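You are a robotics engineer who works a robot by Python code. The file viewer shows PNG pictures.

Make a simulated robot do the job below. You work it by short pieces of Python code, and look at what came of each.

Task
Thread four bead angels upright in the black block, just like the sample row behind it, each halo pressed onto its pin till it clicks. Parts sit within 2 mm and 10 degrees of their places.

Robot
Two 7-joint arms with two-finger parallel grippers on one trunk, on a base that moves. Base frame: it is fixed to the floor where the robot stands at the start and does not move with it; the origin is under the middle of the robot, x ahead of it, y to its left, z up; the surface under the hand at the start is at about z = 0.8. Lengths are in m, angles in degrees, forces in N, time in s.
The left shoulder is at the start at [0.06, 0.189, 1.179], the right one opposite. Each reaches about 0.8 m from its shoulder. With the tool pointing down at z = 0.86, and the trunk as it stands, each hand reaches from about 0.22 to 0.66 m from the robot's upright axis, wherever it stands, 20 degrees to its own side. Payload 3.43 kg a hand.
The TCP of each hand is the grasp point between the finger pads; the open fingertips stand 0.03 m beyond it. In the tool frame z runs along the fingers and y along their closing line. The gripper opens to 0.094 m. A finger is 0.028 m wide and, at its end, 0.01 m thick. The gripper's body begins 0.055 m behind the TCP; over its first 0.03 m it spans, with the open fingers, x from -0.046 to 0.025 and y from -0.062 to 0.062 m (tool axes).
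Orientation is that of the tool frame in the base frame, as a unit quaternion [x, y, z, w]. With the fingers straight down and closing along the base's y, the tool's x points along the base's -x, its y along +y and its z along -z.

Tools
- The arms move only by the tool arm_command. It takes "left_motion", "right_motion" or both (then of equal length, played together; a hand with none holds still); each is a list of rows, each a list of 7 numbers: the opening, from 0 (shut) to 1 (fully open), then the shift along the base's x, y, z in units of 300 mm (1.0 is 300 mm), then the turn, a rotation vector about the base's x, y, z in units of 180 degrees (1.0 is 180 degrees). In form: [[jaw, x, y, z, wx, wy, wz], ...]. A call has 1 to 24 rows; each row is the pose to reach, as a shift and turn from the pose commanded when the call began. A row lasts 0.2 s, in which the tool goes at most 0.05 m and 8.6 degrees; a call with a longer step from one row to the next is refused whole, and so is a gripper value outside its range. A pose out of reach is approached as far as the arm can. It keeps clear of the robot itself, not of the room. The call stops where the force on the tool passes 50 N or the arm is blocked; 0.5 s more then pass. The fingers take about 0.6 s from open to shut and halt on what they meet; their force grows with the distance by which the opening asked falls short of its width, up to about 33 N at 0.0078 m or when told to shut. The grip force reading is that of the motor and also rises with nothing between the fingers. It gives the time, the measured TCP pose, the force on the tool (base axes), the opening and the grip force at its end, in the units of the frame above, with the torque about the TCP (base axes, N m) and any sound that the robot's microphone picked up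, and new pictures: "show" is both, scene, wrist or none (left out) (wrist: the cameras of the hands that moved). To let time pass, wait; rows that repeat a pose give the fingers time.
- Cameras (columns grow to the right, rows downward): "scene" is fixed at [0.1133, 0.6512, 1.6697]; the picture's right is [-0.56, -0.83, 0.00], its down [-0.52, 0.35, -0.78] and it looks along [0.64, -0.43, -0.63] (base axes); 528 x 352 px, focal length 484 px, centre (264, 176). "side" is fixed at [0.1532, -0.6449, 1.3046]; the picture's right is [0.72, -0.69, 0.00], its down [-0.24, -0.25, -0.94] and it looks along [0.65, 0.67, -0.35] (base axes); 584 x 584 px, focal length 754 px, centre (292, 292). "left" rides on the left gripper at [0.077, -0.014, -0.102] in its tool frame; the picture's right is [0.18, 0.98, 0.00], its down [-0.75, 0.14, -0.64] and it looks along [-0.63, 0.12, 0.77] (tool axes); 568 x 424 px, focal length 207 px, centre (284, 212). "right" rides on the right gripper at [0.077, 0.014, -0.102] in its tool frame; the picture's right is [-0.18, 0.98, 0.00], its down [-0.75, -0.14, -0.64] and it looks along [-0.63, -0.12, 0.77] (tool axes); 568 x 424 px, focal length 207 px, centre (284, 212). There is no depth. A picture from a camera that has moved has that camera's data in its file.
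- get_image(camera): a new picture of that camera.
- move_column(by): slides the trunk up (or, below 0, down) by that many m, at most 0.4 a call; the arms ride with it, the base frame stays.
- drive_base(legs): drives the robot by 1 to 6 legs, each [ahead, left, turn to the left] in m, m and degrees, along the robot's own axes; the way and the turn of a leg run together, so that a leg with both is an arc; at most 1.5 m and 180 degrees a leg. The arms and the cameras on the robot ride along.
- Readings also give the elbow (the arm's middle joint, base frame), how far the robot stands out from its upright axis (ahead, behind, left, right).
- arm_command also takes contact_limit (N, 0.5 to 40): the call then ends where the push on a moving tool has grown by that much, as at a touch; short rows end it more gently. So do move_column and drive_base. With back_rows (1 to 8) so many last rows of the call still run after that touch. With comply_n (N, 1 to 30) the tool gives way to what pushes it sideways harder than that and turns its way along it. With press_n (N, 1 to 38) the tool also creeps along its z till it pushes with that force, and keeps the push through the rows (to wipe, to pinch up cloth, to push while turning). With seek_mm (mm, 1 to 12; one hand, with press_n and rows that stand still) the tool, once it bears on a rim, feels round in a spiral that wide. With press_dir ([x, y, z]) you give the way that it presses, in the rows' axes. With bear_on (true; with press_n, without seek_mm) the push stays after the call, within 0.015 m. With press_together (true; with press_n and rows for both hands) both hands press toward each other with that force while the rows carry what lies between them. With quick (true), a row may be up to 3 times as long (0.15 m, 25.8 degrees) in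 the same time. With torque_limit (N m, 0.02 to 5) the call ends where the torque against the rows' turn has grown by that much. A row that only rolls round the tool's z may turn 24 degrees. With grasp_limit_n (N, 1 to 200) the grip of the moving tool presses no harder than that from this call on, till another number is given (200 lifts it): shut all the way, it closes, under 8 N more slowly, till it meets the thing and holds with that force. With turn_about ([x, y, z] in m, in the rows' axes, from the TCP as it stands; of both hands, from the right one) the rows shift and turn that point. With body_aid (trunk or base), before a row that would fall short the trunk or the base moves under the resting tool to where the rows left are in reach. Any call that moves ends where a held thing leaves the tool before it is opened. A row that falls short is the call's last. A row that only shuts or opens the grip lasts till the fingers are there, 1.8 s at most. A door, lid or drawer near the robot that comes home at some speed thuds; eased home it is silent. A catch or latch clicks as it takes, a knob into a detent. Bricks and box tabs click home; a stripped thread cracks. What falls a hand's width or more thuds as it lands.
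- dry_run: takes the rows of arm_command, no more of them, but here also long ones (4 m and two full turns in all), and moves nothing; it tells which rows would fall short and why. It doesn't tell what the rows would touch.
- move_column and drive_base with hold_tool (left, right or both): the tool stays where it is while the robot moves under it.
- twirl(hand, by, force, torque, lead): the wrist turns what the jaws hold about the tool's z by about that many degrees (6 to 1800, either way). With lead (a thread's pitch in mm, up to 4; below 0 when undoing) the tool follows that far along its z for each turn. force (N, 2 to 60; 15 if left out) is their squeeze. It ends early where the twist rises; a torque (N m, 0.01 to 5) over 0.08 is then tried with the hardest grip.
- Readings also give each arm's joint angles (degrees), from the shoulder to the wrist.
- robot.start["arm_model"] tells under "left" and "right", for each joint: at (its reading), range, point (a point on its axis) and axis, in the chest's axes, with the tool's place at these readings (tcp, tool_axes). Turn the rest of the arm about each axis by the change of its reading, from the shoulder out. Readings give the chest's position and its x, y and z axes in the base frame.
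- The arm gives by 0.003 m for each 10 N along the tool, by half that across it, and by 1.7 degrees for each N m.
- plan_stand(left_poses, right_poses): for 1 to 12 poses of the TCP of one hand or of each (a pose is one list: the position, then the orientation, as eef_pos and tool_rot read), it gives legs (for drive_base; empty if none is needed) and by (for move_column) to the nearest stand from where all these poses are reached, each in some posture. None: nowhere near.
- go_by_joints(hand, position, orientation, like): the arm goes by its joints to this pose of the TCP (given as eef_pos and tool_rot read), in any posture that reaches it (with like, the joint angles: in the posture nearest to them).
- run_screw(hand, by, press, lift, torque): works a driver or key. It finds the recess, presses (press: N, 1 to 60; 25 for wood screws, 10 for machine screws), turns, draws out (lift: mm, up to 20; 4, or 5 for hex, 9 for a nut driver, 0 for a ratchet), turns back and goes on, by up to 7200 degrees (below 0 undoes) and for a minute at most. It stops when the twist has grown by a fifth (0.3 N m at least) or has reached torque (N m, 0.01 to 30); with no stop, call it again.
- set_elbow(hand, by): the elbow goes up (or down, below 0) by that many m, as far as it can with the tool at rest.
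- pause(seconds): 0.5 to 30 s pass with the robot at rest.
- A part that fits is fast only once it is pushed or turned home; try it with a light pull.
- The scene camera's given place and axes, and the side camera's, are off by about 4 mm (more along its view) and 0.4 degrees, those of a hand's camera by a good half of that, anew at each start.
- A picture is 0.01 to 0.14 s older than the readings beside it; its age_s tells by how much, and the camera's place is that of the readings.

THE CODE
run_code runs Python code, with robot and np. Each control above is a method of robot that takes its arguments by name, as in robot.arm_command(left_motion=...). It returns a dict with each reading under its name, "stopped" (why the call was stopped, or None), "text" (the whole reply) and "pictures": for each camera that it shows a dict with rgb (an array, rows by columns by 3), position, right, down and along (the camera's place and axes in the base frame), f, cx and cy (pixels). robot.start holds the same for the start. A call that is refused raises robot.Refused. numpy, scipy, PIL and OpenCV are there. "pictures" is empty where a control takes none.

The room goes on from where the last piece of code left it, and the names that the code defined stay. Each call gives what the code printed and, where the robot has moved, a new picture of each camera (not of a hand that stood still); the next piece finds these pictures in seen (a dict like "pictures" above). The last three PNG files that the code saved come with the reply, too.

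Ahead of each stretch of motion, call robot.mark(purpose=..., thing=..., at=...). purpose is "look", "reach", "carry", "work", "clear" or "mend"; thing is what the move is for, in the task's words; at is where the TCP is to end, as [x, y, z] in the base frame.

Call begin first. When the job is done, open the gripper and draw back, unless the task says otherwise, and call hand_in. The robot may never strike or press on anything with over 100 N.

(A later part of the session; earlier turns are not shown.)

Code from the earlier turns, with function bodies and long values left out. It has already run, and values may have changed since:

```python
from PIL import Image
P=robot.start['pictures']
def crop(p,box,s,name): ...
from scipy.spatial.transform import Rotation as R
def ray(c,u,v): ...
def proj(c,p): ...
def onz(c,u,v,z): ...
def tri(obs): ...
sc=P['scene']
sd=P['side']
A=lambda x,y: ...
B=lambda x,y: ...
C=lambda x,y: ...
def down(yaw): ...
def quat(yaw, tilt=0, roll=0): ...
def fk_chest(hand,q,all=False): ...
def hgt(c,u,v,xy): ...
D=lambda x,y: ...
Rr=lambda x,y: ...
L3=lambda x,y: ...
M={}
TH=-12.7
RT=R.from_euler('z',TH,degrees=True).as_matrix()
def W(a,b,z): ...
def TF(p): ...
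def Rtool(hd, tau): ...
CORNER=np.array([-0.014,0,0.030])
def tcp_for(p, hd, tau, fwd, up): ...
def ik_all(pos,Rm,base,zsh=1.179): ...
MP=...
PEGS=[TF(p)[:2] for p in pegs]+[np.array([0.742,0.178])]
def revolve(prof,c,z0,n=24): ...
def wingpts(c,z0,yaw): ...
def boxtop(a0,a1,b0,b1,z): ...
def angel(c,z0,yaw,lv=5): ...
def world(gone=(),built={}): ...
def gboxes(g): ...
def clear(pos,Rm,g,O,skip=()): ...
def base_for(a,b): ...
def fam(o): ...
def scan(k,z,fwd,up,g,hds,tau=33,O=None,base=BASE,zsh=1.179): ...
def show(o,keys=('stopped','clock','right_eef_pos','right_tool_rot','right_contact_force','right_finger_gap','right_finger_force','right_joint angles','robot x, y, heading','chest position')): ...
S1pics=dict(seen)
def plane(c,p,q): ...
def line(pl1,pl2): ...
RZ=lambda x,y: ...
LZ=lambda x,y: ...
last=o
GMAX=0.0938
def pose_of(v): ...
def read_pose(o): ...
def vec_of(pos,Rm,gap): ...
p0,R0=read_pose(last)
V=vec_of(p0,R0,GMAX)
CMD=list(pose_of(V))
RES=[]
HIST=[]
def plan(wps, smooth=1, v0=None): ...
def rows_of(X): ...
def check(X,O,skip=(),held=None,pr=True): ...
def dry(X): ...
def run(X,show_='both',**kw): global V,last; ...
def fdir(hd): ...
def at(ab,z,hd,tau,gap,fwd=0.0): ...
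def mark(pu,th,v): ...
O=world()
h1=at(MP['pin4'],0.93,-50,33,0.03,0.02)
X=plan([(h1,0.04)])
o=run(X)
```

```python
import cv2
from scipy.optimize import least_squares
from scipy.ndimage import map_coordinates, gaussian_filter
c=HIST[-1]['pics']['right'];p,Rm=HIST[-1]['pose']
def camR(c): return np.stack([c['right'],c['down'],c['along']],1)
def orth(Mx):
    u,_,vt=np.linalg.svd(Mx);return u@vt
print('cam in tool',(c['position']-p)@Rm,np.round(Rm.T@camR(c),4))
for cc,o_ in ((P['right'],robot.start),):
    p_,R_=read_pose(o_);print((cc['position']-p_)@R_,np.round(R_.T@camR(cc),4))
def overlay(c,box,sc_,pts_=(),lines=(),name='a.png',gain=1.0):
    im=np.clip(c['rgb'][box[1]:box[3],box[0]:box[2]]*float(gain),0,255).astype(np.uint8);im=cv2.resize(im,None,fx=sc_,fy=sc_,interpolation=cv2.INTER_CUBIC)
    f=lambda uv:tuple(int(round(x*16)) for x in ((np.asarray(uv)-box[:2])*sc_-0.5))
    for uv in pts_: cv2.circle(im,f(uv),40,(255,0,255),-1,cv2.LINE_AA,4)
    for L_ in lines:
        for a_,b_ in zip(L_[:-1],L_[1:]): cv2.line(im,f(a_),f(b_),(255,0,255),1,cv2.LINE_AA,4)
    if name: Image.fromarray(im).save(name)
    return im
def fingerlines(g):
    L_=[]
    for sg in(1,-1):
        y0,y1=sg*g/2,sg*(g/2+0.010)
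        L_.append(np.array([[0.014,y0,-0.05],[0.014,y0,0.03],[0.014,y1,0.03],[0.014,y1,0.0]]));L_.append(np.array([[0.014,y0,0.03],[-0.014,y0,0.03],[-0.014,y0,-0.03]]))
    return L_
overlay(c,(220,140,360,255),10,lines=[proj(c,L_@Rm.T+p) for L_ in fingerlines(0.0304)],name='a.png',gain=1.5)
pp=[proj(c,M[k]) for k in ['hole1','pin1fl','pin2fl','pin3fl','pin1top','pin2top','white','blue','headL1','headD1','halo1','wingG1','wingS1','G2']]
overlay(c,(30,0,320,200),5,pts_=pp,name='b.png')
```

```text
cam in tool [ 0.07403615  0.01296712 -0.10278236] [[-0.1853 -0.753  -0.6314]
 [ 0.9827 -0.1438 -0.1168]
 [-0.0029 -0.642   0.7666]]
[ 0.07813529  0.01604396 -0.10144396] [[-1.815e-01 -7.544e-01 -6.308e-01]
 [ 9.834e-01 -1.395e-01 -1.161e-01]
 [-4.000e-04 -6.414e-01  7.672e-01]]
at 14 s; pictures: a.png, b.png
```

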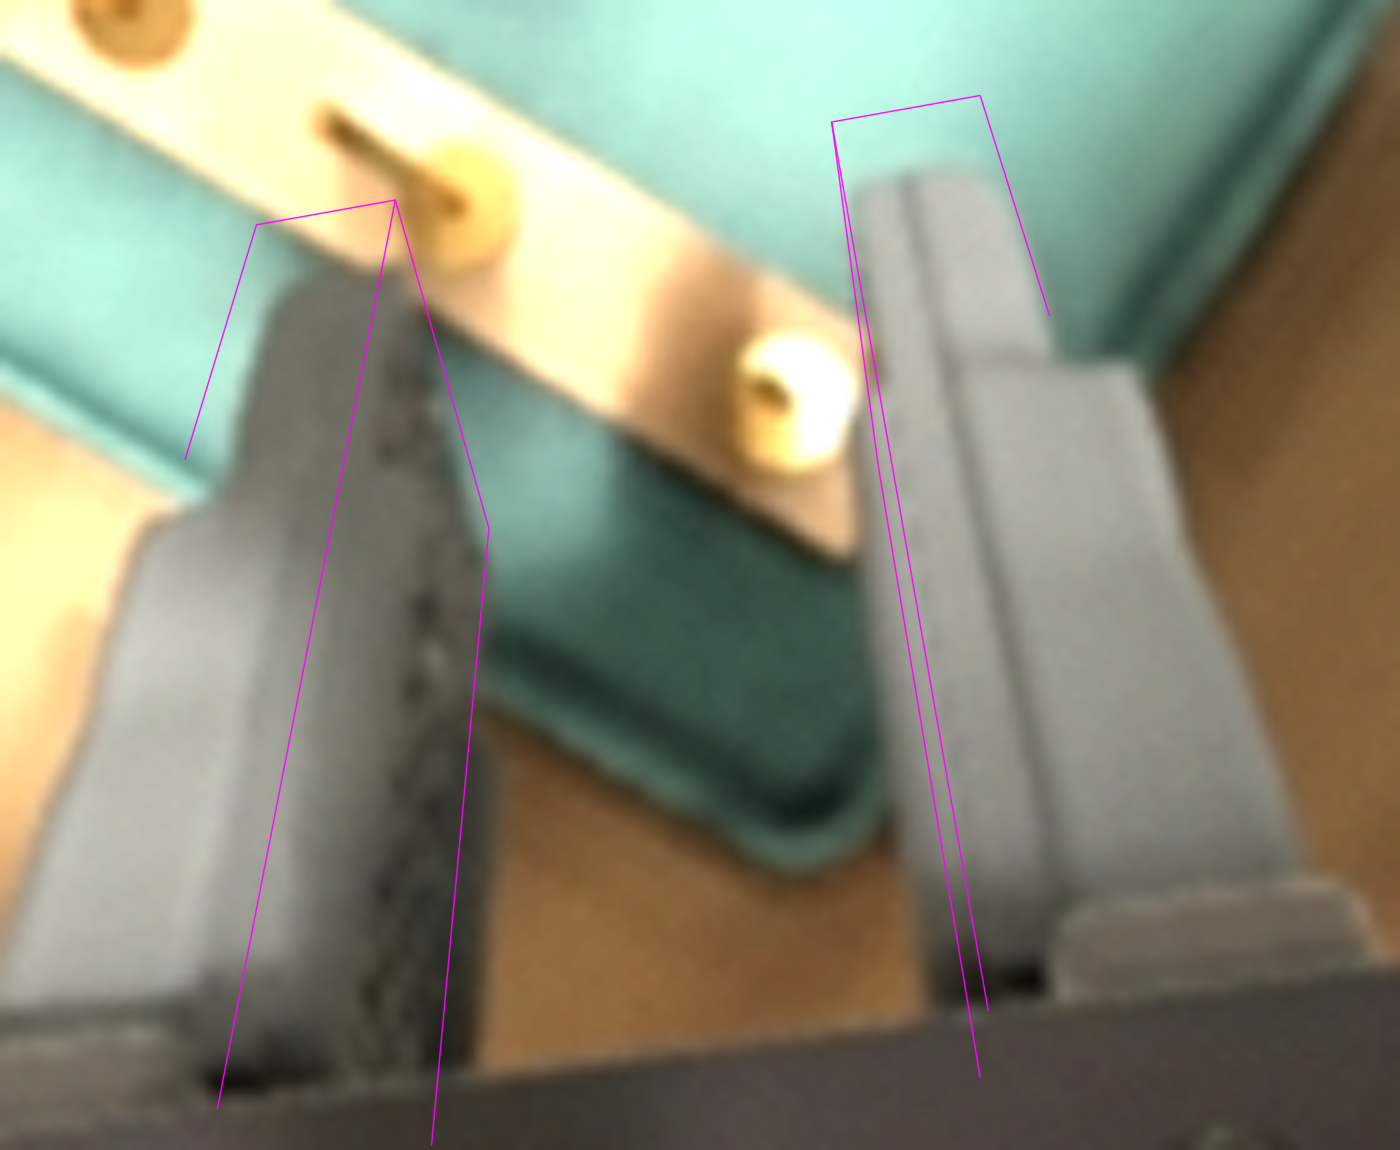

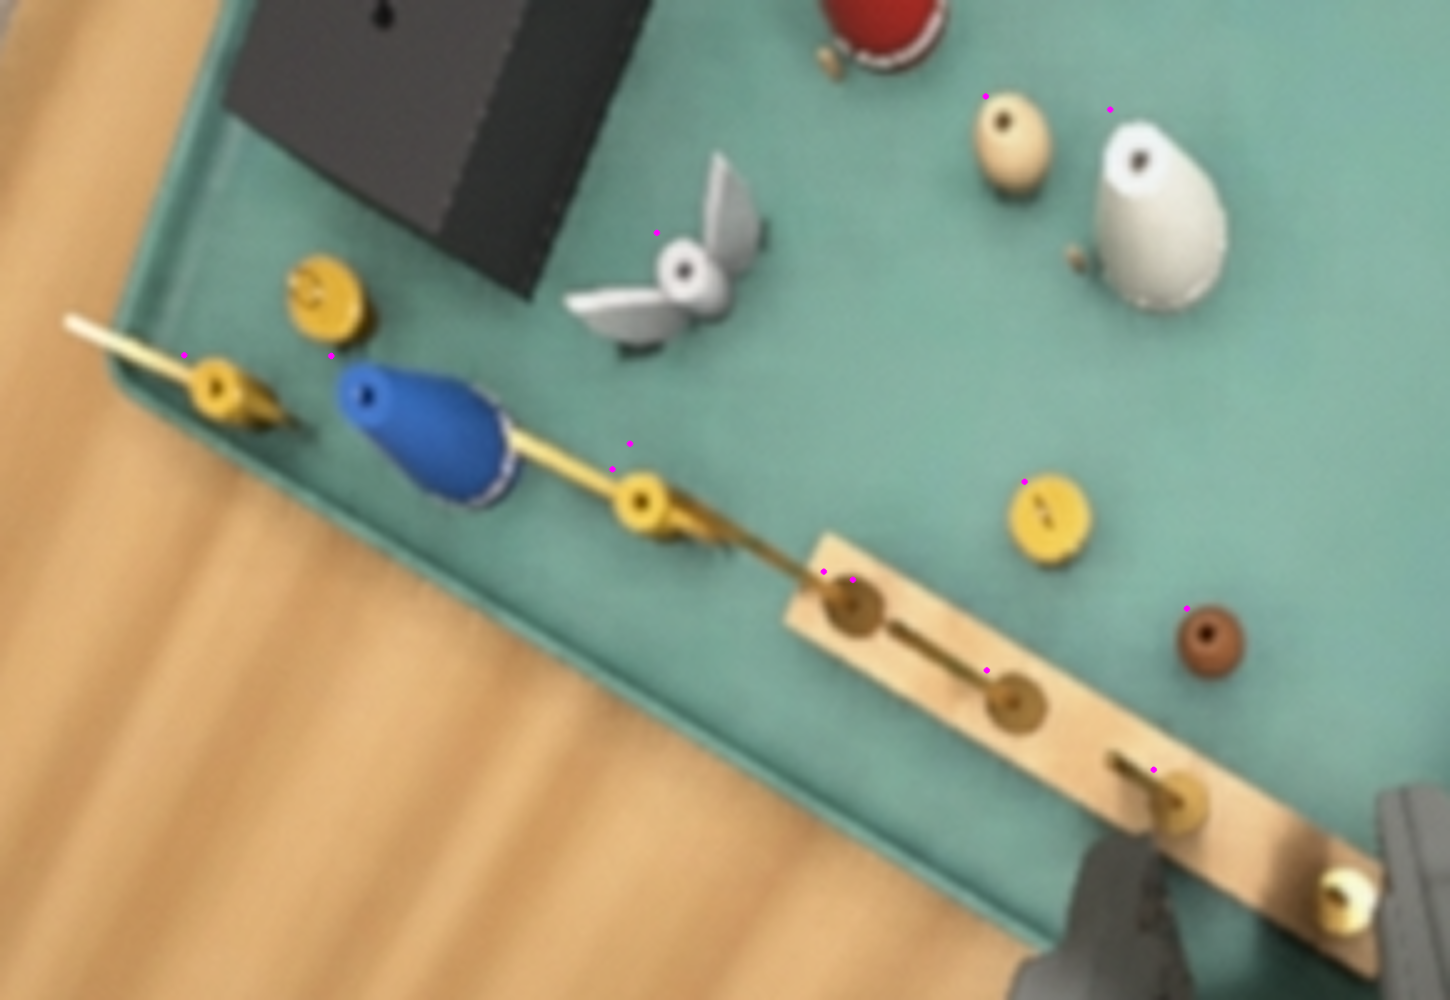

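```python
R00=np.diag([-1.,1,-1])
RM0=orth(R00.T@camR(P['right']));TM0=np.array([0.077,0.014,-0.102]);print(np.round(RM0,4))
def tool_from_cam(c):
    Rt=orth(camR(c))@RM0.T;return c['position']-Rt@TM0,Rt
p,Rm=tool_from_cam(c)
print('vs cmd',np.round(TF(p-CMD[0])*1000,2),np.round(np.degrees(RT.T@R.from_matrix(Rm@CMD[1].T).as_rotvec()),3))
p1,R1=tool_from_cam(seen['right']);print(p1-p)
print(tool_from_cam(S1pics['right']))
overlay(c,(220,140,360,255),10,lines=[proj(c,L_@Rm.T+p) for L_ in fingerlines(0.0304)],name='a.png',gain=1.5)
sd1=HIST[-1]['pics']['side']
overlay(sd1,(10,140,140,290),9,lines=[proj(sd1,L_@Rm.T+p) for L_ in fingerlines(0.0304)],name='b.png',gain=1.5)
```

```text
[[-0.1835 -0.7554 -0.629 ]
 [ 0.983  -0.141  -0.1174]
 [-0.     -0.6399  0.7685]]
vs cmd [1.42 1.62 1.28] [ 0.182  0.093 -0.136]
[0. 0. 0.]
(array([0.47654674, 0.6319989 , 1.11609668]), array([[-0.31124154, -0.95032367,  0.00369225],
       [-0.95031918,  0.31125461,  0.00374403],
       [-0.00470726, -0.00234352, -0.99998617]]))
Traceback (most recent call last):
  File "code21", line 11, in <module>
    sd1=HIST[-1]['pics']['side']
        ~~~~~~~~~~~~~~~~^^^^^^^^
KeyError: 'side'
at 14 s; pictures: a.png
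```

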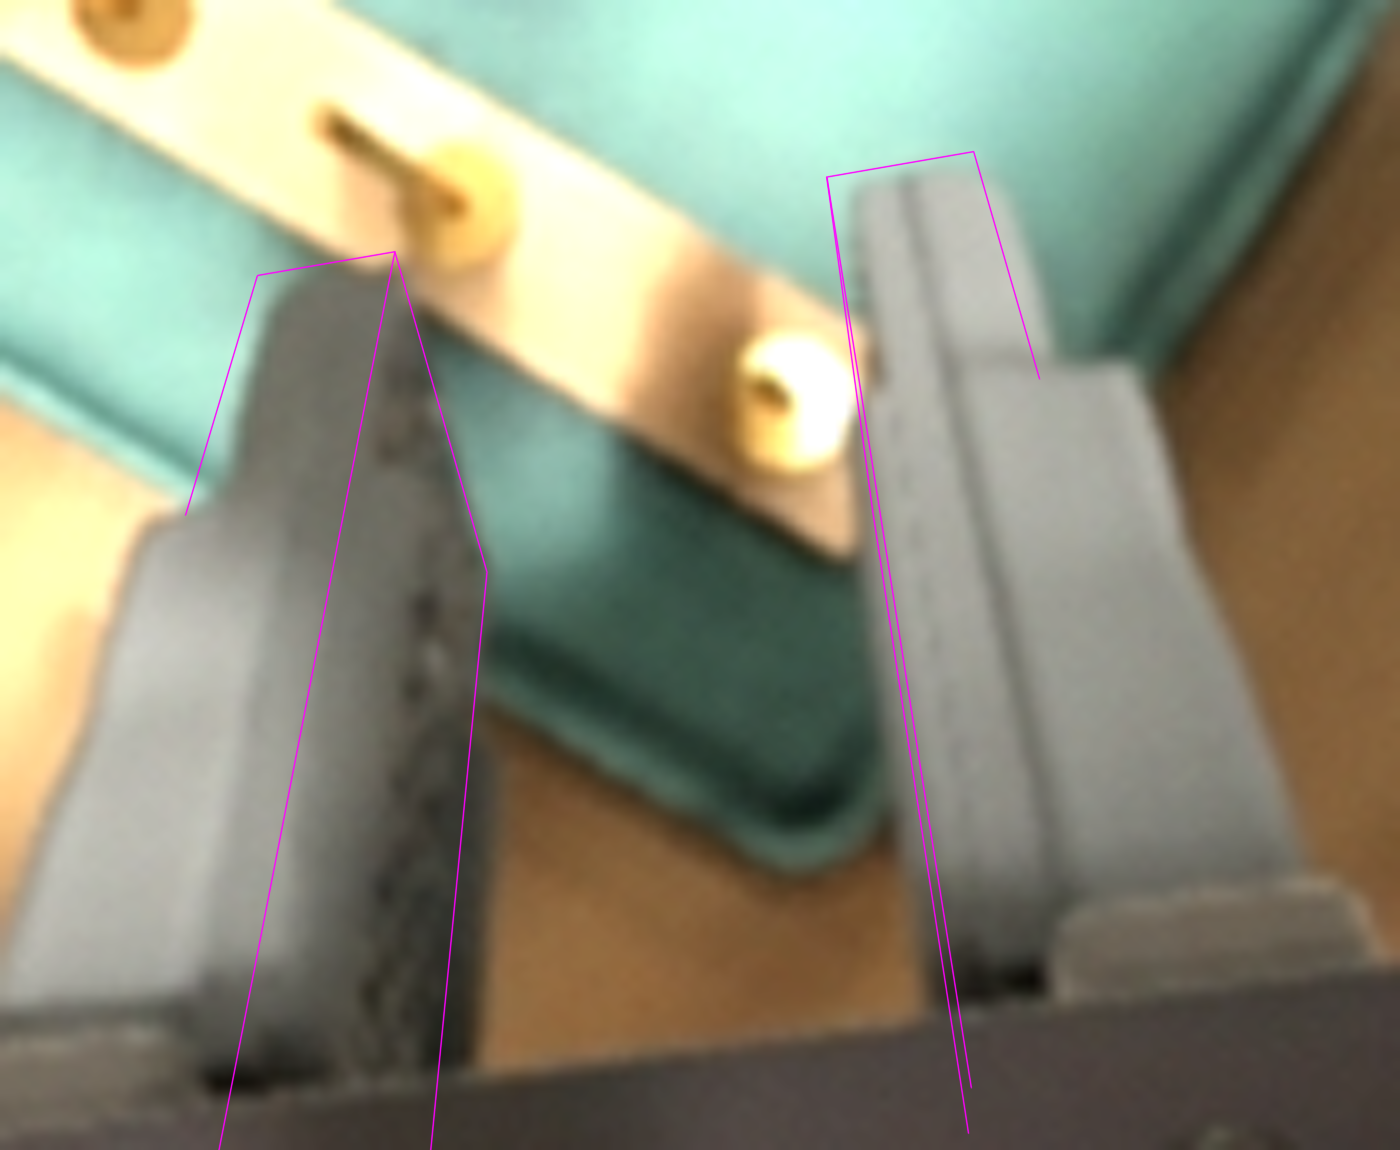

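```python
def lum(c): return c['rgb'].astype(float)@[0.4,0.4,0.2]
def spot(c,uv,rad=3.0,sign=-1,ch=None):
    # centre of a small dark (or bright) spot, continuous pixel coordinates
    I=lum(c) if ch is None else c['rgb'][...,ch].astype(float);uv=np.array(uv,float)
    for it in range(2):
        x0,y0=uv;xs=np.arange(max(0,int(x0-rad-1)),min(I.shape[1],int(x0+rad+2)));ys=np.arange(max(0,int(y0-rad-1)),min(I.shape[0],int(y0+rad+2)))
        xx,yy=np.meshgrid(xs+.5,ys+.5);v=I[np.ix_(ys,xs)];m=np.hypot(xx-x0,yy-y0)<=rad;xx,yy,v=xx[m],yy[m],v[m]
        f=lambda q:np.r_[q[2]+sign*q[3]*np.exp(-((xx-q[0])**2+(yy-q[1])**2)/(2*q[4]**2))-v,(q[4]-rad*0.4)*5]
        q=least_squares(f,[x0,y0,np.median(v),np.ptp(v),rad*0.4]).x
        if np.hypot(*(q[:2]-uv))<rad: uv=q[:2]
    return uv
VIEWS={'side':P['side'],'scene':P['scene'],'w0':HIST[0]['pics']['right']}
OBS=[]  # view, landmark, u, v, sigma
def add(view,k,uv,sig): OBS.append((view,k,float(uv[0]),float(uv[1]),sig))
Z5=lambda x,y:(30+x/5,y/5)
for k,xy in {'white':(1139,160),'blue':(366,396),'S1':(684,270),'G1':(641,501),'G2':(216,386),'headL1':(1003,121),'headD1':(1207,633),'hole1':(383,16)}.items(): add('w0',k,spot(c,Z5(*xy),3.0),0.3)
for k,xy in {'pin2top':(895,627),'pin3top':(1113,759),'pin4top':(1337,896),'pin1fl':(854,604),'pin2fl':(1016,703),'pin3fl':(1179,802),'pin4fl':(1347,902),'bcNL':(440,237),'bcFL':(225,104),'bcNLlow':(531,301),'halo1':(1050,518),'halo4':(324,298),'rackFR':(828,532),'rackFL':(783,622)}.items(): add('w0',k,Z5(*xy),0.5)
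E=lambda x,y:(155+x/14,180+y/14)
scn={'hole1':E(778,177),'hole2':E(1120,89),'hole3':A(545,301)[1:],'hole4':A(661,272)[1:],'blue':E(399,388),'G1':E(563,667),'G2':E(222,285),'S1':E(848,535),'white':A(527,566)[1:],'red':A(492,432)[1:],'green':A(893,469)[1:],'purple':A(825,337)[1:]}
for k,uv in scn.items(): add('scene',k,spot(sc,uv,1.8),0.25)
for k,uv in {'pin1top':E(661,603),'pin2top':E(750,818),'pin1fl':E(692,903),'pin2fl':A(303,697)[1:],'pin3fl':A(336,777)[1:],'pin4fl':A(371,864)[1:],'bcNL':E(630,345),'bcFL':E(540,128),'bcNLlow':E(650,448),'halo4':E(434,298),'halo1':A(388,655)[1:],'bcNR':A(745,289)[1:],'rackFL':E(600,872),'headL1':A(494,531)[1:],'headD1':A(410,731)[1:]}.items(): add('scene',k,uv,0.4)
sdn={'hole1':D(1123,377),'hole2':B(1248,322),'hole4':C(673,52),'white':D(129,762),'red':D(818,662),'blue':D(659,240),'G1':D(337,472),'G2':D(955,244),'green':B(1011,668),'purple':C(572,159)}
for k,uv in sdn.items(): add('side',k,spot(sd,uv[1:],2.0),0.3)
for k,uv in {'pin1top':B(636,127),'pin2top':B(493,153),'pin3top':B(347,179),'pin1fl':B(644,321),'pin2fl':B(506,349),'pin3fl':B(361,380),'bcNL':D(808,345),'bcNLlow':D(806,522),'bcNR':C(665,108),'halo1':B(610,404),'headD1':B(450,414),'headL1':D(428,790)}.items(): add('side',k,uv[1:],0.5)
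print([round(x,1) for x in OBS[0][2:4]])
crop(seen['side'],(80,270,215,355),10,'a.png')
def adj(c,d):
    c=dict(c);Rc=R.from_rotvec(d[3:]).as_matrix()@orth(camR(c));c['position']=c['position']+d[:3];c['right'],c['down'],c['along']=Rc.T;return c
def wcam(c,m,d=np.zeros(6)):
    p,Rt=tool_from_cam(c);p=p+d[:3];Rt=R.from_rotvec(d[3:]).as_matrix()@Rt
    c=dict(c);Rc=Rt@R.from_rotvec(m[3:]).as_matrix()@RM0;c['position']=p+Rt@(TM0+m[:3]);c['right'],c['down'],c['along']=Rc.T;c['tool']=(p,Rt);return c
TOOLOBS=[] # tool-frame points seen by the wrist camera: point, uv, sigma (u,v)
LM={}
def BA(sp=0.0003,sr=0.05,extra=None,pr=True):
    global MOUNT,CAMS
    ks=sorted({o[1] for o in OBS});ws=[k for k in VIEWS if k[0]=='w']
    for k in ks:
        if k not in LM:
            ob=[(VIEWS[o[0]],o[2],o[3]) for o in OBS if o[1]==k];LM[k]=tri(ob)[0] if len(ob)>1 else onz(*ob[0],0.83)
    L0=np.array([LM[k] for k in ks]);by={}
    for o in OBS: by.setdefault(o[0],[]).append(o)
    by={v:(np.array([ks.index(o[1]) for o in os_]),np.array([o[2:4] for o in os_]),np.array([o[4] for o in os_])) for v,os_ in by.items()}
    nc=18+6*len(ws)
    def cams(x):
        C_={'side':adj(VIEWS['side'],x[0:6]),'scene':adj(VIEWS['scene'],x[6:12])}
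        for i,k in enumerate(ws): C_[k]=wcam(VIEWS[k],x[12:18],x[18+6*i:24+6*i])
        return C_
    sig=np.r_[[0.005]*3,[np.radians(.4)]*3,[0.005]*3,[np.radians(.4)]*3,[0.0025]*3,[np.radians(.25)]*3,([sp]*3+[np.radians(sr)]*3)*len(ws)]
    def f(x):
        C_=cams(x);L=x[nc:].reshape(-1,3);r_=[x[:nc]/sig,((L-L0)/0.05).ravel()]
        for v,(i,uv,sg) in by.items(): r_.append(((proj(C_[v],L[i])-uv)/sg[:,None]).ravel())
        cw=C_[ws[0]]
        for pt,uv,sg in TOOLOBS: r_.append((proj(cw,cw['tool'][0]+cw['tool'][1]@pt)-uv)/np.array(sg))
        if extra: r_.append(np.array(extra(dict(zip(ks,L)))))
        return np.concatenate(r_)
    so=least_squares(f,np.r_[np.zeros(nc),L0.ravel()],x_scale=0.001,loss='soft_l1',f_scale=2);x=so.x
    CAMS=cams(x);MOUNT=x[12:18].copy();LM.update(zip(ks,x[nc:].reshape(-1,3)))
    if pr:
        for nm,i in [('side',0),('scene',6),('mount',12)]+[(k,18+6*j) for j,k in enumerate(ws)]: print(nm,np.round(x[i:i+3]*1000,2),np.round(np.degrees(x[i+3:i+6]),3))
        for v,(i,uv,sg) in by.items():
            e=proj(CAMS[v],np.array([LM[ks[j]] for j in i]))-uv;print(v,'rms %.2f'%np.sqrt((e**2).mean()),[(ks[j],np.round(ee,1).tolist()) for j,ee in zip(i,e) if np.hypot(*ee)>0.9])
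BA()
for k in LM: print(k,np.round(TF(LM[k])*1000,1))
```

```text
[257.9, 32.2]
side [-3.74  1.15 -0.32] [-0.148  0.025  0.446]
scene [-0.83 -1.15 -1.22] [ 0.272  0.008 -0.012]
mount [ 0.97 -1.1  -0.06] [-0.078  0.036 -0.045]
w0 [ 0.02 -0.    0.01] [-0.003  0.004 -0.   ]
w0 rms 0.10 []
scene rms 0.13 []
side rms 0.19 []
G1 [812.2 514.7 816.7]
G2 [933.5 547.8 817.9]
S1 [829.1 457.9 814.3]
bcFL [936.9 483.9 833.4]
bcNL [872.8 484.5 833.5]
bcNLlow [871.9 483.7 806.8]
bcNR [875.7 206.6 834.9]
blue [871.8 527.3 836.3]
green [715.1 198.6 837.3]
halo1 [712.5 463.9 816.2]
halo4 [914.1 512.1 817.7]
headD1 [660.6 469.5 822.2]
headL1 [764.3 391.7 822.6]
hole1 [903.4 447.1 835.7]
hole2 [905.3 379.3 834.9]
hole3 [915.  307.6 826.5]
hole4 [905.6 243.7 835.5]
pin1fl [744.8 509.  823.1]
pin1top [745.5 508.9 892.8]
pin2fl [695.1 509.  823.4]
pin2top [694.8 508.8 892.6]
pin3fl [645.4 508.9 823.4]
pin3top [645.4 508.8 892.8]
pin4fl [595.2 508.5 823.4]
pin4top [597.9 508.5 830.1]
purple [820.8 185.1 837.1]
rackFL [762.3 522.1 818.6]
rackFR [754.3 496.8 830.7]
red [814.5 374.9 836.5]
white [722.4 390.6 837. ]
at 14 s; pictures: a.png
```

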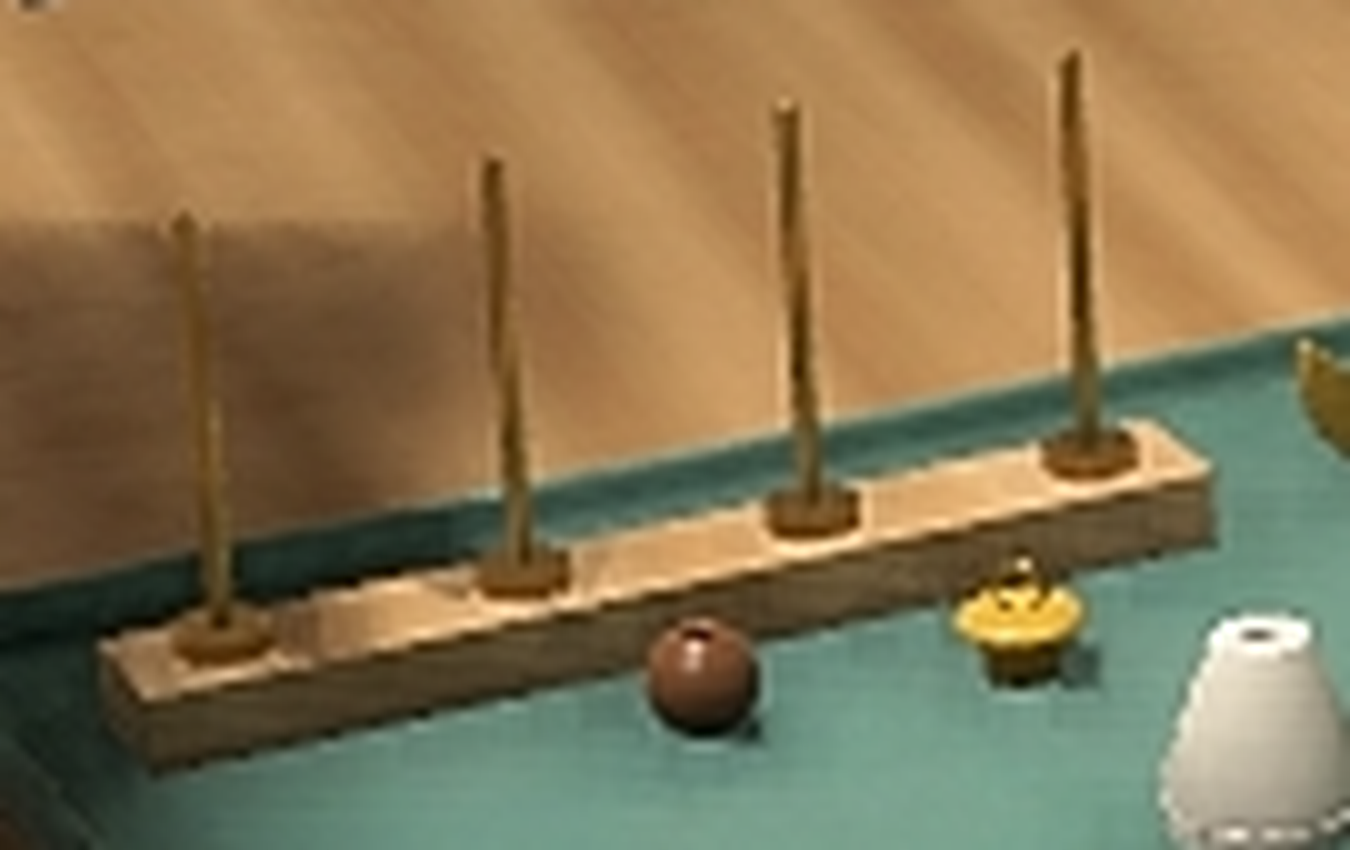

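```python
add('side','pin4top',(80+18.3,270+21.5),0.5);add('side','pin4fl',(80+22.3,270+63.3),0.5);add('side','rackFR',(80+121.3,270+46.5),0.5)
TOOLOBS[:]=[(np.array([0.014,0.0202,0.03]),np.array([312.0,157.8]),(0.6,2.0)),(np.array([0.014,-0.0202,0.03]),np.array([253.8,167.2]),(0.6,2.0))]
BA()
for k in ['pin4fl','pin4top','pin3fl','hole4','white']: print(k,np.round(TF(LM[k])*1000,1))
FL=0.805;BT=0.835
def cmd_from_cam(c):
    global V
    p,Rt=tool_from_cam(c);CMD[:]=[p,Rt]
def res_cam(c):
    p,Rm=tool_from_cam(c);return np.r_[TF(p-CMD[0])*1000,np.degrees(RT.T@R.from_matrix(Rm@CMD[1].T).as_rotvec())]
cmd_from_cam(HIST[-1]['pics']['right'])
for k in MP:
    if k in LM and k!='hole3': MP[k]=TF(LM[k])[:2]
    elif k+'fl' in LM: MP[k]=TF(LM[k+'fl'])[:2]
    else: MP[k]=MP[k]+[-0.009,0.004]
MP['hole3']=(MP['hole2']+MP['hole4'])/2
PEGS=[p_+[-0.009,0.004] for p_ in PEGS]
_world=world
def world(gone=(),built={}):
    O=_world(gone,built)
    for k in ('block','sblock','rack','rim'): O[k]=O[k]+W(-0.009,0.004,0)
    return O
O=world()
g1=at(MP['pin4'],0.829,-50,33,0.022,0.003)
w1=g1.copy();w1[2]=0.90;w1[5]=0.026
X=plan([(w1,0.03),(g1,0.022)]);check(X,O,skip=('pin4',));dry(X)
mark('reach','pin',g1);o=run(X,show_='wrist');print(np.round(res_cam(o['pictures']['right']),2))
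cw=wcam(o['pictures']['right'],MOUNT);p,Rm=cw['tool']
overlay(cw,(230,140,340,240),12,pts_=[proj(cw,LM['pin4fl']),proj(cw,LM['pin4top']),proj(cw,LM['pin3fl'])],lines=[proj(cw,L_@Rm.T+p) for L_ in fingerlines(o['right_finger_gap'])],gain=1.2)
```

```text
side [-3.73  1.41 -0.87] [-0.17   0.06   0.425]
scene [-1.22 -0.86 -1.39] [0.274 0.034 0.001]
mount [ 0.34 -1.32  1.14] [-0.078  0.027 -0.066]
w0 [ 0.02 -0.    0.01] [-0.003  0.004  0.   ]
w0 rms 0.10 []
scene rms 0.14 []
side rms 0.18 []
pin4fl [595.5 508.5 820.5]
pin4top [595.3 509.  891.3]
pin3fl [645.6 509.  821.9]
hole4 [905.8 243.7 834.1]
white [722.6 390.7 835.6]
rows 7 clearance 9.5 mm rack row 7.7
dry: every row is in reach
t 16.1 V [ 5.936e-01  5.108e-01  8.290e-01 -5.000e+01  3.300e+01  2.200e-02] res [ 0.54 -3.06 -0.39 -0.46 -0.16 -0.02] F [-0.7, 0.2, 0.0] gap 0.022 0.0 J [25.1, 37.3, 61.9, 89.6, -83.3, 31.3, 15.6] chest z 1.2389
[ 1.01 -2.76 -0.33 -0.25 -0.01 -0.04]
at 16 s; pictures: scene, right, side, a.png
```

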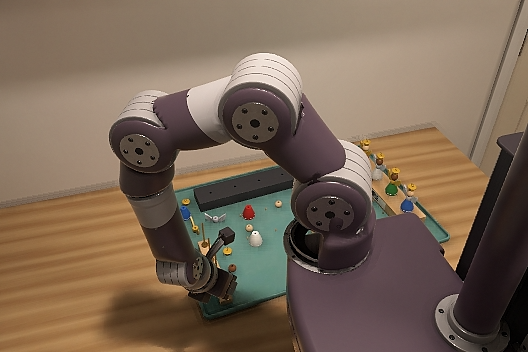

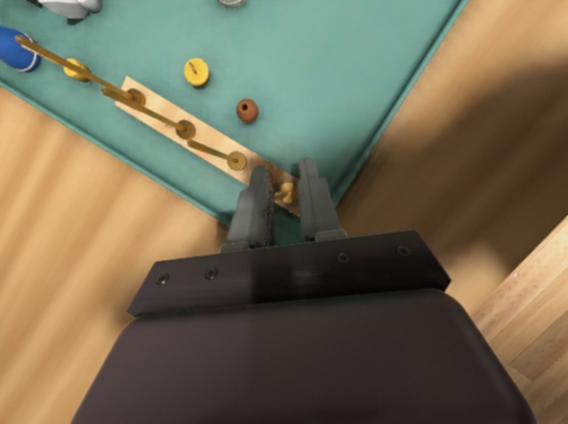

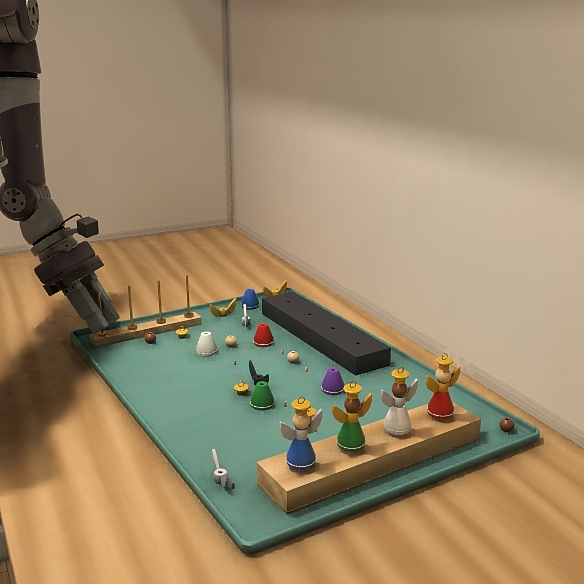

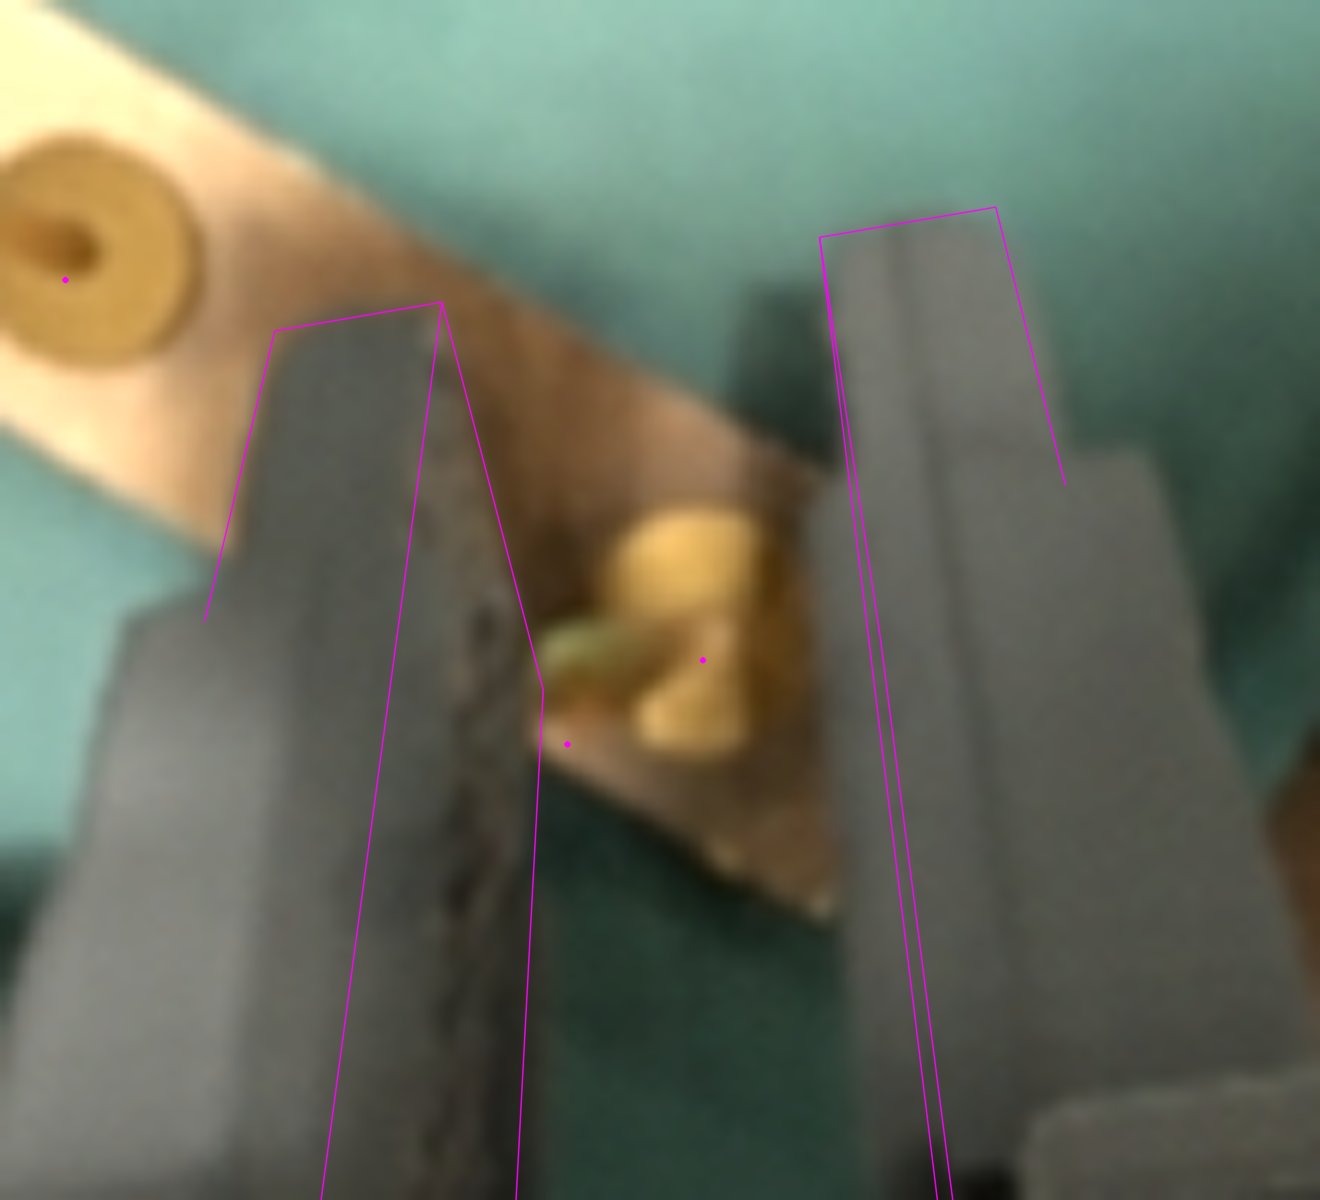

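```python
def rgbat(c,uv):
    I=c['rgb'].astype(float);return np.stack([map_coordinates(I[...,k],[uv[...,1]-.5,uv[...,0]-.5],order=3,mode='nearest') for k in range(3)],-1)
def edge_pts(c,uv,nrm,half=2.5):
    # strongest colour step along each normal
    t=np.arange(-half-0.5,half+0.51,0.125);S=rgbat(c,uv[:,None]+nrm[:,None]*t[None,:,None])
    G=np.linalg.norm(S[:,8:]-S[:,:-8],axis=2);tt=t[4:-4];i=G.argmax(1);g=G.max(1)
    ok=(i>0)&(i<len(tt)-1);off=np.zeros(len(uv))
    for j in range(len(uv)):
        w=np.maximum(G[j]-0.75*g[j],0)*(abs(tt-tt[i[j]])<1.3);off[j]=(w@tt)/max(w.sum(),1e-9)
    return uv+nrm*off[:,None],g,ok
def circ(ctr,rad,n=48,an=None):
    an=np.linspace(0,2*np.pi,n,endpoint=False) if an is None else an
    return np.asarray(ctr)+rad*np.stack([np.cos(an),np.sin(an),0*an],1)
def onz_many(c,uv,z):
    d=c['along']+np.outer((uv[:,0]-c['cx'])/c['f'],c['right'])+np.outer((uv[:,1]-c['cy'])/c['f'],c['down'])
    return c['position']+d*((z-c['position'][2])/d[:,2])[:,None]
def fitcirc(c,ctr,rad,half=2.5,gmin=8,free=True,arc=None,its=3,rsig=0.0005):
    # level circle at the height of ctr; gives centre, radius, rms (mm), edge pixels
    ctr=np.array(ctr,float);r0=rad
    for it in range(its):
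        an=np.linspace(0,2*np.pi,60,endpoint=False) if arc is None else np.radians(np.concatenate([np.arange(a_,b_,6.) for a_,b_ in arc])+TH)
        uv=proj(c,circ(ctr,rad,an=an));tg=proj(c,circ(ctr,rad,an=an+0.01))-uv;nrm=np.stack([tg[:,1],-tg[:,0]],1);nrm/=np.linalg.norm(nrm,axis=1)[:,None]
        e,g,ok=edge_pts(c,uv,nrm,half if it==0 else min(half,1.5));ok&=g>gmin
        X=onz_many(c,e[ok],ctr[2])[:,:2];w=np.sqrt(np.minimum(g[ok],30)/30)
        f=lambda q:np.r_[w*(np.linalg.norm(X-q[:2],axis=1)-q[2])/0.00015,(q[2]-r0)/(rsig if free else 1e-6)]
        q=least_squares(f,[*ctr[:2],rad],loss='cauchy',x_scale=0.001).x;ctr[:2]=q[:2];rad=q[2]
    d=np.linalg.norm(X-ctr[:2],axis=1)-rad;inl=abs(d)<0.0004
    return dict(c=ctr,r=rad,n=int(inl.sum()),rms=float(np.sqrt((d[inl]**2).mean())*1000) if inl.any() else 9,e=e[ok],uv=proj(c,ctr))
c1=seen['right'];print(abs(c1['rgb'].astype(int)-HIST[-1]['pics']['right']['rgb']).mean(),c1['position'],HIST[-1]['pics']['right']['position'])
VIEWS['w1']=c1;cw=wcam(c1,MOUNT);LS=[];PT=[]
for k,rad,uv in [('pin4fl',0.007,(288.3,192.8)),('pin3fl',0.007,(236.7,161)),('pin2fl',0.007,(185.5,129.5)),('pin1fl',0.007,(135,97.5)),('halo1',0.0105,(196.5,71.5))]:
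    F=fitcirc(cw,onz(cw,*uv,LM[k][2]),rad);print(k,np.round(F['uv'],2),round(F['r']*1000,2),F['n'],round(F['rms'],2));LS.append(proj(cw,circ(F['c'],F['r'])));PT+=list(F['e']);add('w1',k,F['uv'],0.3 if k!='pin4fl' else 0.5)
uv=spot(c1,(245,107.5),3.5);add('w1','headD1',uv,0.3);print(uv)
overlay(c1,(0,0,320,220),5,lines=LS,name='a.png')
```

```text
1.4932857759766145 [0.6814 0.3551 0.989 ] [0.6814 0.3551 0.989 ]
pin4fl [288.14 192.79] 8.08 34 0.17
pin3fl [236.37 160.99] 7.75 43 0.12
pin2fl [184.68 129.62] 7.62 38 0.14
pin1fl [133.28  98.5 ] 7.68 34 0.15
halo1 [196.34  71.81] 10.39 53 0.17
[244.90864711 107.32399268]
at 16 s; pictures: a.png
```

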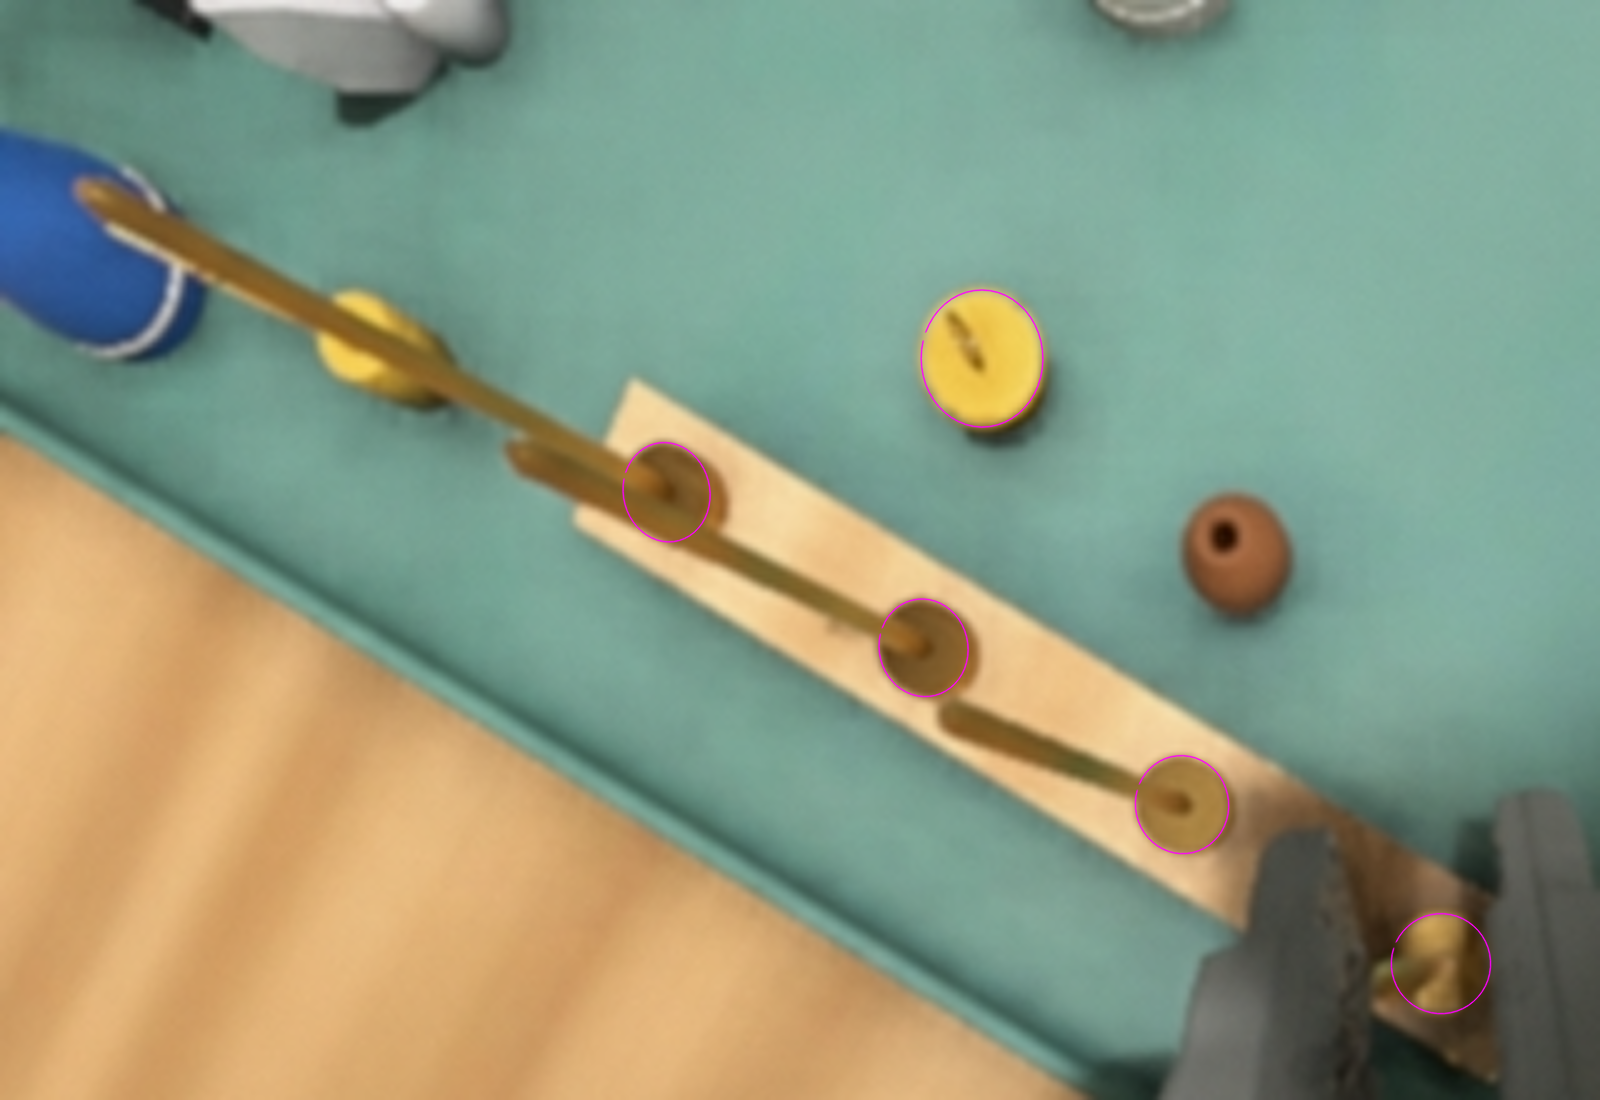

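```python
for k,xy in {'pin3top':(953,716),'pin2top':(520,457),'pin1top':(90,190),'rackFR':(634,378),'rackFL':(574,520),'pin4top':(230*5+590*5/12,140*5+672*5/12)}.items(): add('w1',k,np.array(xy)/5,0.6)
cw0=CAMS['w0']
OBS[:]=[o_ for o_ in OBS if not(o_[0]=='w0' and o_[1].endswith('fl'))]
for k in ['pin1fl','pin2fl','pin3fl','pin4fl']:
    F=fitcirc(cw0,LM[k],0.008);add('w0',k,F['uv'],0.3);print(k,F['uv'],F['r'],F['n'])
def geo(L):
    r_=[]
    for i in range(1,5):
        r_+=list((L['pin%dtop'%i]-L['pin%dfl'%i])[:2]/0.0007)
        if i>1:r_+=[(L['pin%dfl'%i][2]-L['pin1fl'][2])/0.0002,(L['pin%dtop'%i][2]-L['pin1top'][2])/0.0002,(L['hole%d'%i][2]-L['hole1'][2])/0.0002]
    r_+=list((L['hole2']-(2*L['hole1']+L['hole4'])/3)/0.0001)+list((L['hole3']-(L['hole1']+2*L['hole4'])/3)/0.0001)
    for k in('bcNL','bcFL','bcNR'):r_.append((L[k][2]-L['hole1'][2])/0.0005)
    for k in('red','green','blue','purple'):r_.append((L[k][2]-L['white'][2])/0.0003)
    for k in('G2','S1'):r_.append((L[k][2]-L['G1'][2])/0.0003)
    return r_
BA(sp=0.001,sr=0.15,extra=geo)
pa,Ra=CAMS['w0']['tool'];pb,Rb=CAMS['w1']['tool'];pc,Rc=tool_from_cam(VIEWS['w0'])
print('w0 vs camdata',np.round(TF(pa-pc)*1000,2),'w1 vs cmd',np.round(TF(pb-CMD[0])*1000,2),np.round(np.degrees(RT.T@R.from_matrix(Ra@Rc.T).as_rotvec()),2),np.round(np.degrees(RT.T@R.from_matrix(Rb@CMD[1].T).as_rotvec()),2))
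print(np.round(RES,2))
for k in ['pin4fl','pin4top']: print(k,np.round(TF(LM[k])*1000,1),np.round((LM[k]-pb)@Rb*1000,2))
```

```text
pin1fl [201.02479802 121.4920266 ] 0.007909525258070007 38
pin2fl [233.18315819 140.8401272 ] 0.007874166660305824 38
pin3fl [265.89702762 160.72113794] 0.008131907396505135 35
pin4fl [298.80098679 180.30779725] 0.008179507807248793 45
side [-3.38 -1.23 -3.46] [-0.055  0.045  0.464]
scene [-0.22 -0.7  -1.81] [ 0.277  0.052 -0.099]
mount [ 0.55 -1.63  0.77] [-0.198 -0.024 -0.115]
w0 [ 0.23 -0.95 -0.16] [ 0.007 -0.002 -0.036]
w1 [-0.09  1.07  0.37] [-0.035  0.091  0.03 ]
w0 rms 0.18 []
scene rms 0.14 []
side rms 0.28 [('pin4fl', [0.2, -1.0])]
w1 rms 0.18 []
w0 vs camdata [ 0.44 -0.87 -0.16] w1 vs cmd [ 0.69 -1.74  0.04] [ 0.01 -0.   -0.04] [-0.3   0.07 -0.01]
[[ 2.82 -1.51  2.21  0.07 -0.07  0.02]
 [ 0.54 -3.06 -0.39 -0.46 -0.16 -0.02]]
pin4fl [596.1 508.  821. ] [-16.86  -0.88  37.76]
pin4top [595.8 507.7 890.6] [ 21.27  -0.16 -20.43]
at 16 s; pictures: none, as the robot has not moved
```

```python
PIN={'fl':(LM['pin4fl']-pb)@Rb,'top':(LM['pin4top']-pb)@Rb}
# fold the seen offset into my estimate of the commanded pose
def rebase(p,Rm):
    global V
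    V=vec_of(p,Rm,V[5]);CMD[:]=[p.copy(),Rm.copy()]
def shut(gap=0.0,**kw):
    global V,last
    o=robot.arm_command(right_motion=[[gap/GMAX,0,0,0,0,0,0]],**kw);last=o;V[5]=gap
    print('shut: gap',o['right_finger_gap'],'force',o['right_finger_force'],o['right_contact_force'],o['stopped']);return o
rebase(pb,Rb)
for k in ['hole1','hole2','hole3','hole4']: MP[k]=TF(LM[k])[:2]
mark('reach','pin',V);o=shut(show='wrist');cg=o['pictures']['right']
up=V.copy();up[2]+=0.03;up2=V.copy();up2[2]+=0.058
hv=at(MP['hole4'],BT+0.004+0.008+0.030,-50,33,0.0,0.034)
X=plan([(up,0.015),(up2,0.03),(hv,0.042)]);O=world(gone=('pin4',));check(X,O);dry(X)
mark('carry','pin',hv);o=run(X,show_='wrist')
crop(cg,(240,150,330,230),12,'b.png')
```

```text
shut: gap 0.0071 force 32.9 [0.6, -0.7, 0.6] None
rows 14 clearance 9.6 mm rack row 0.0
dry: every row is in reach
t 20.7 V [  0.8842   0.2683   0.877  -50.      33.       0.    ] res [-2.41 -1.63 -0.99  0.14 -0.21  0.07] F [0.8, 0.7, 0.3] gap 0.0071 32.7 J [89.7, 49.4, 35.1, 75.4, -100.8, 23.1, -38.0] chest z 1.2381
at 21 s; pictures: scene, right, side, b.png
```

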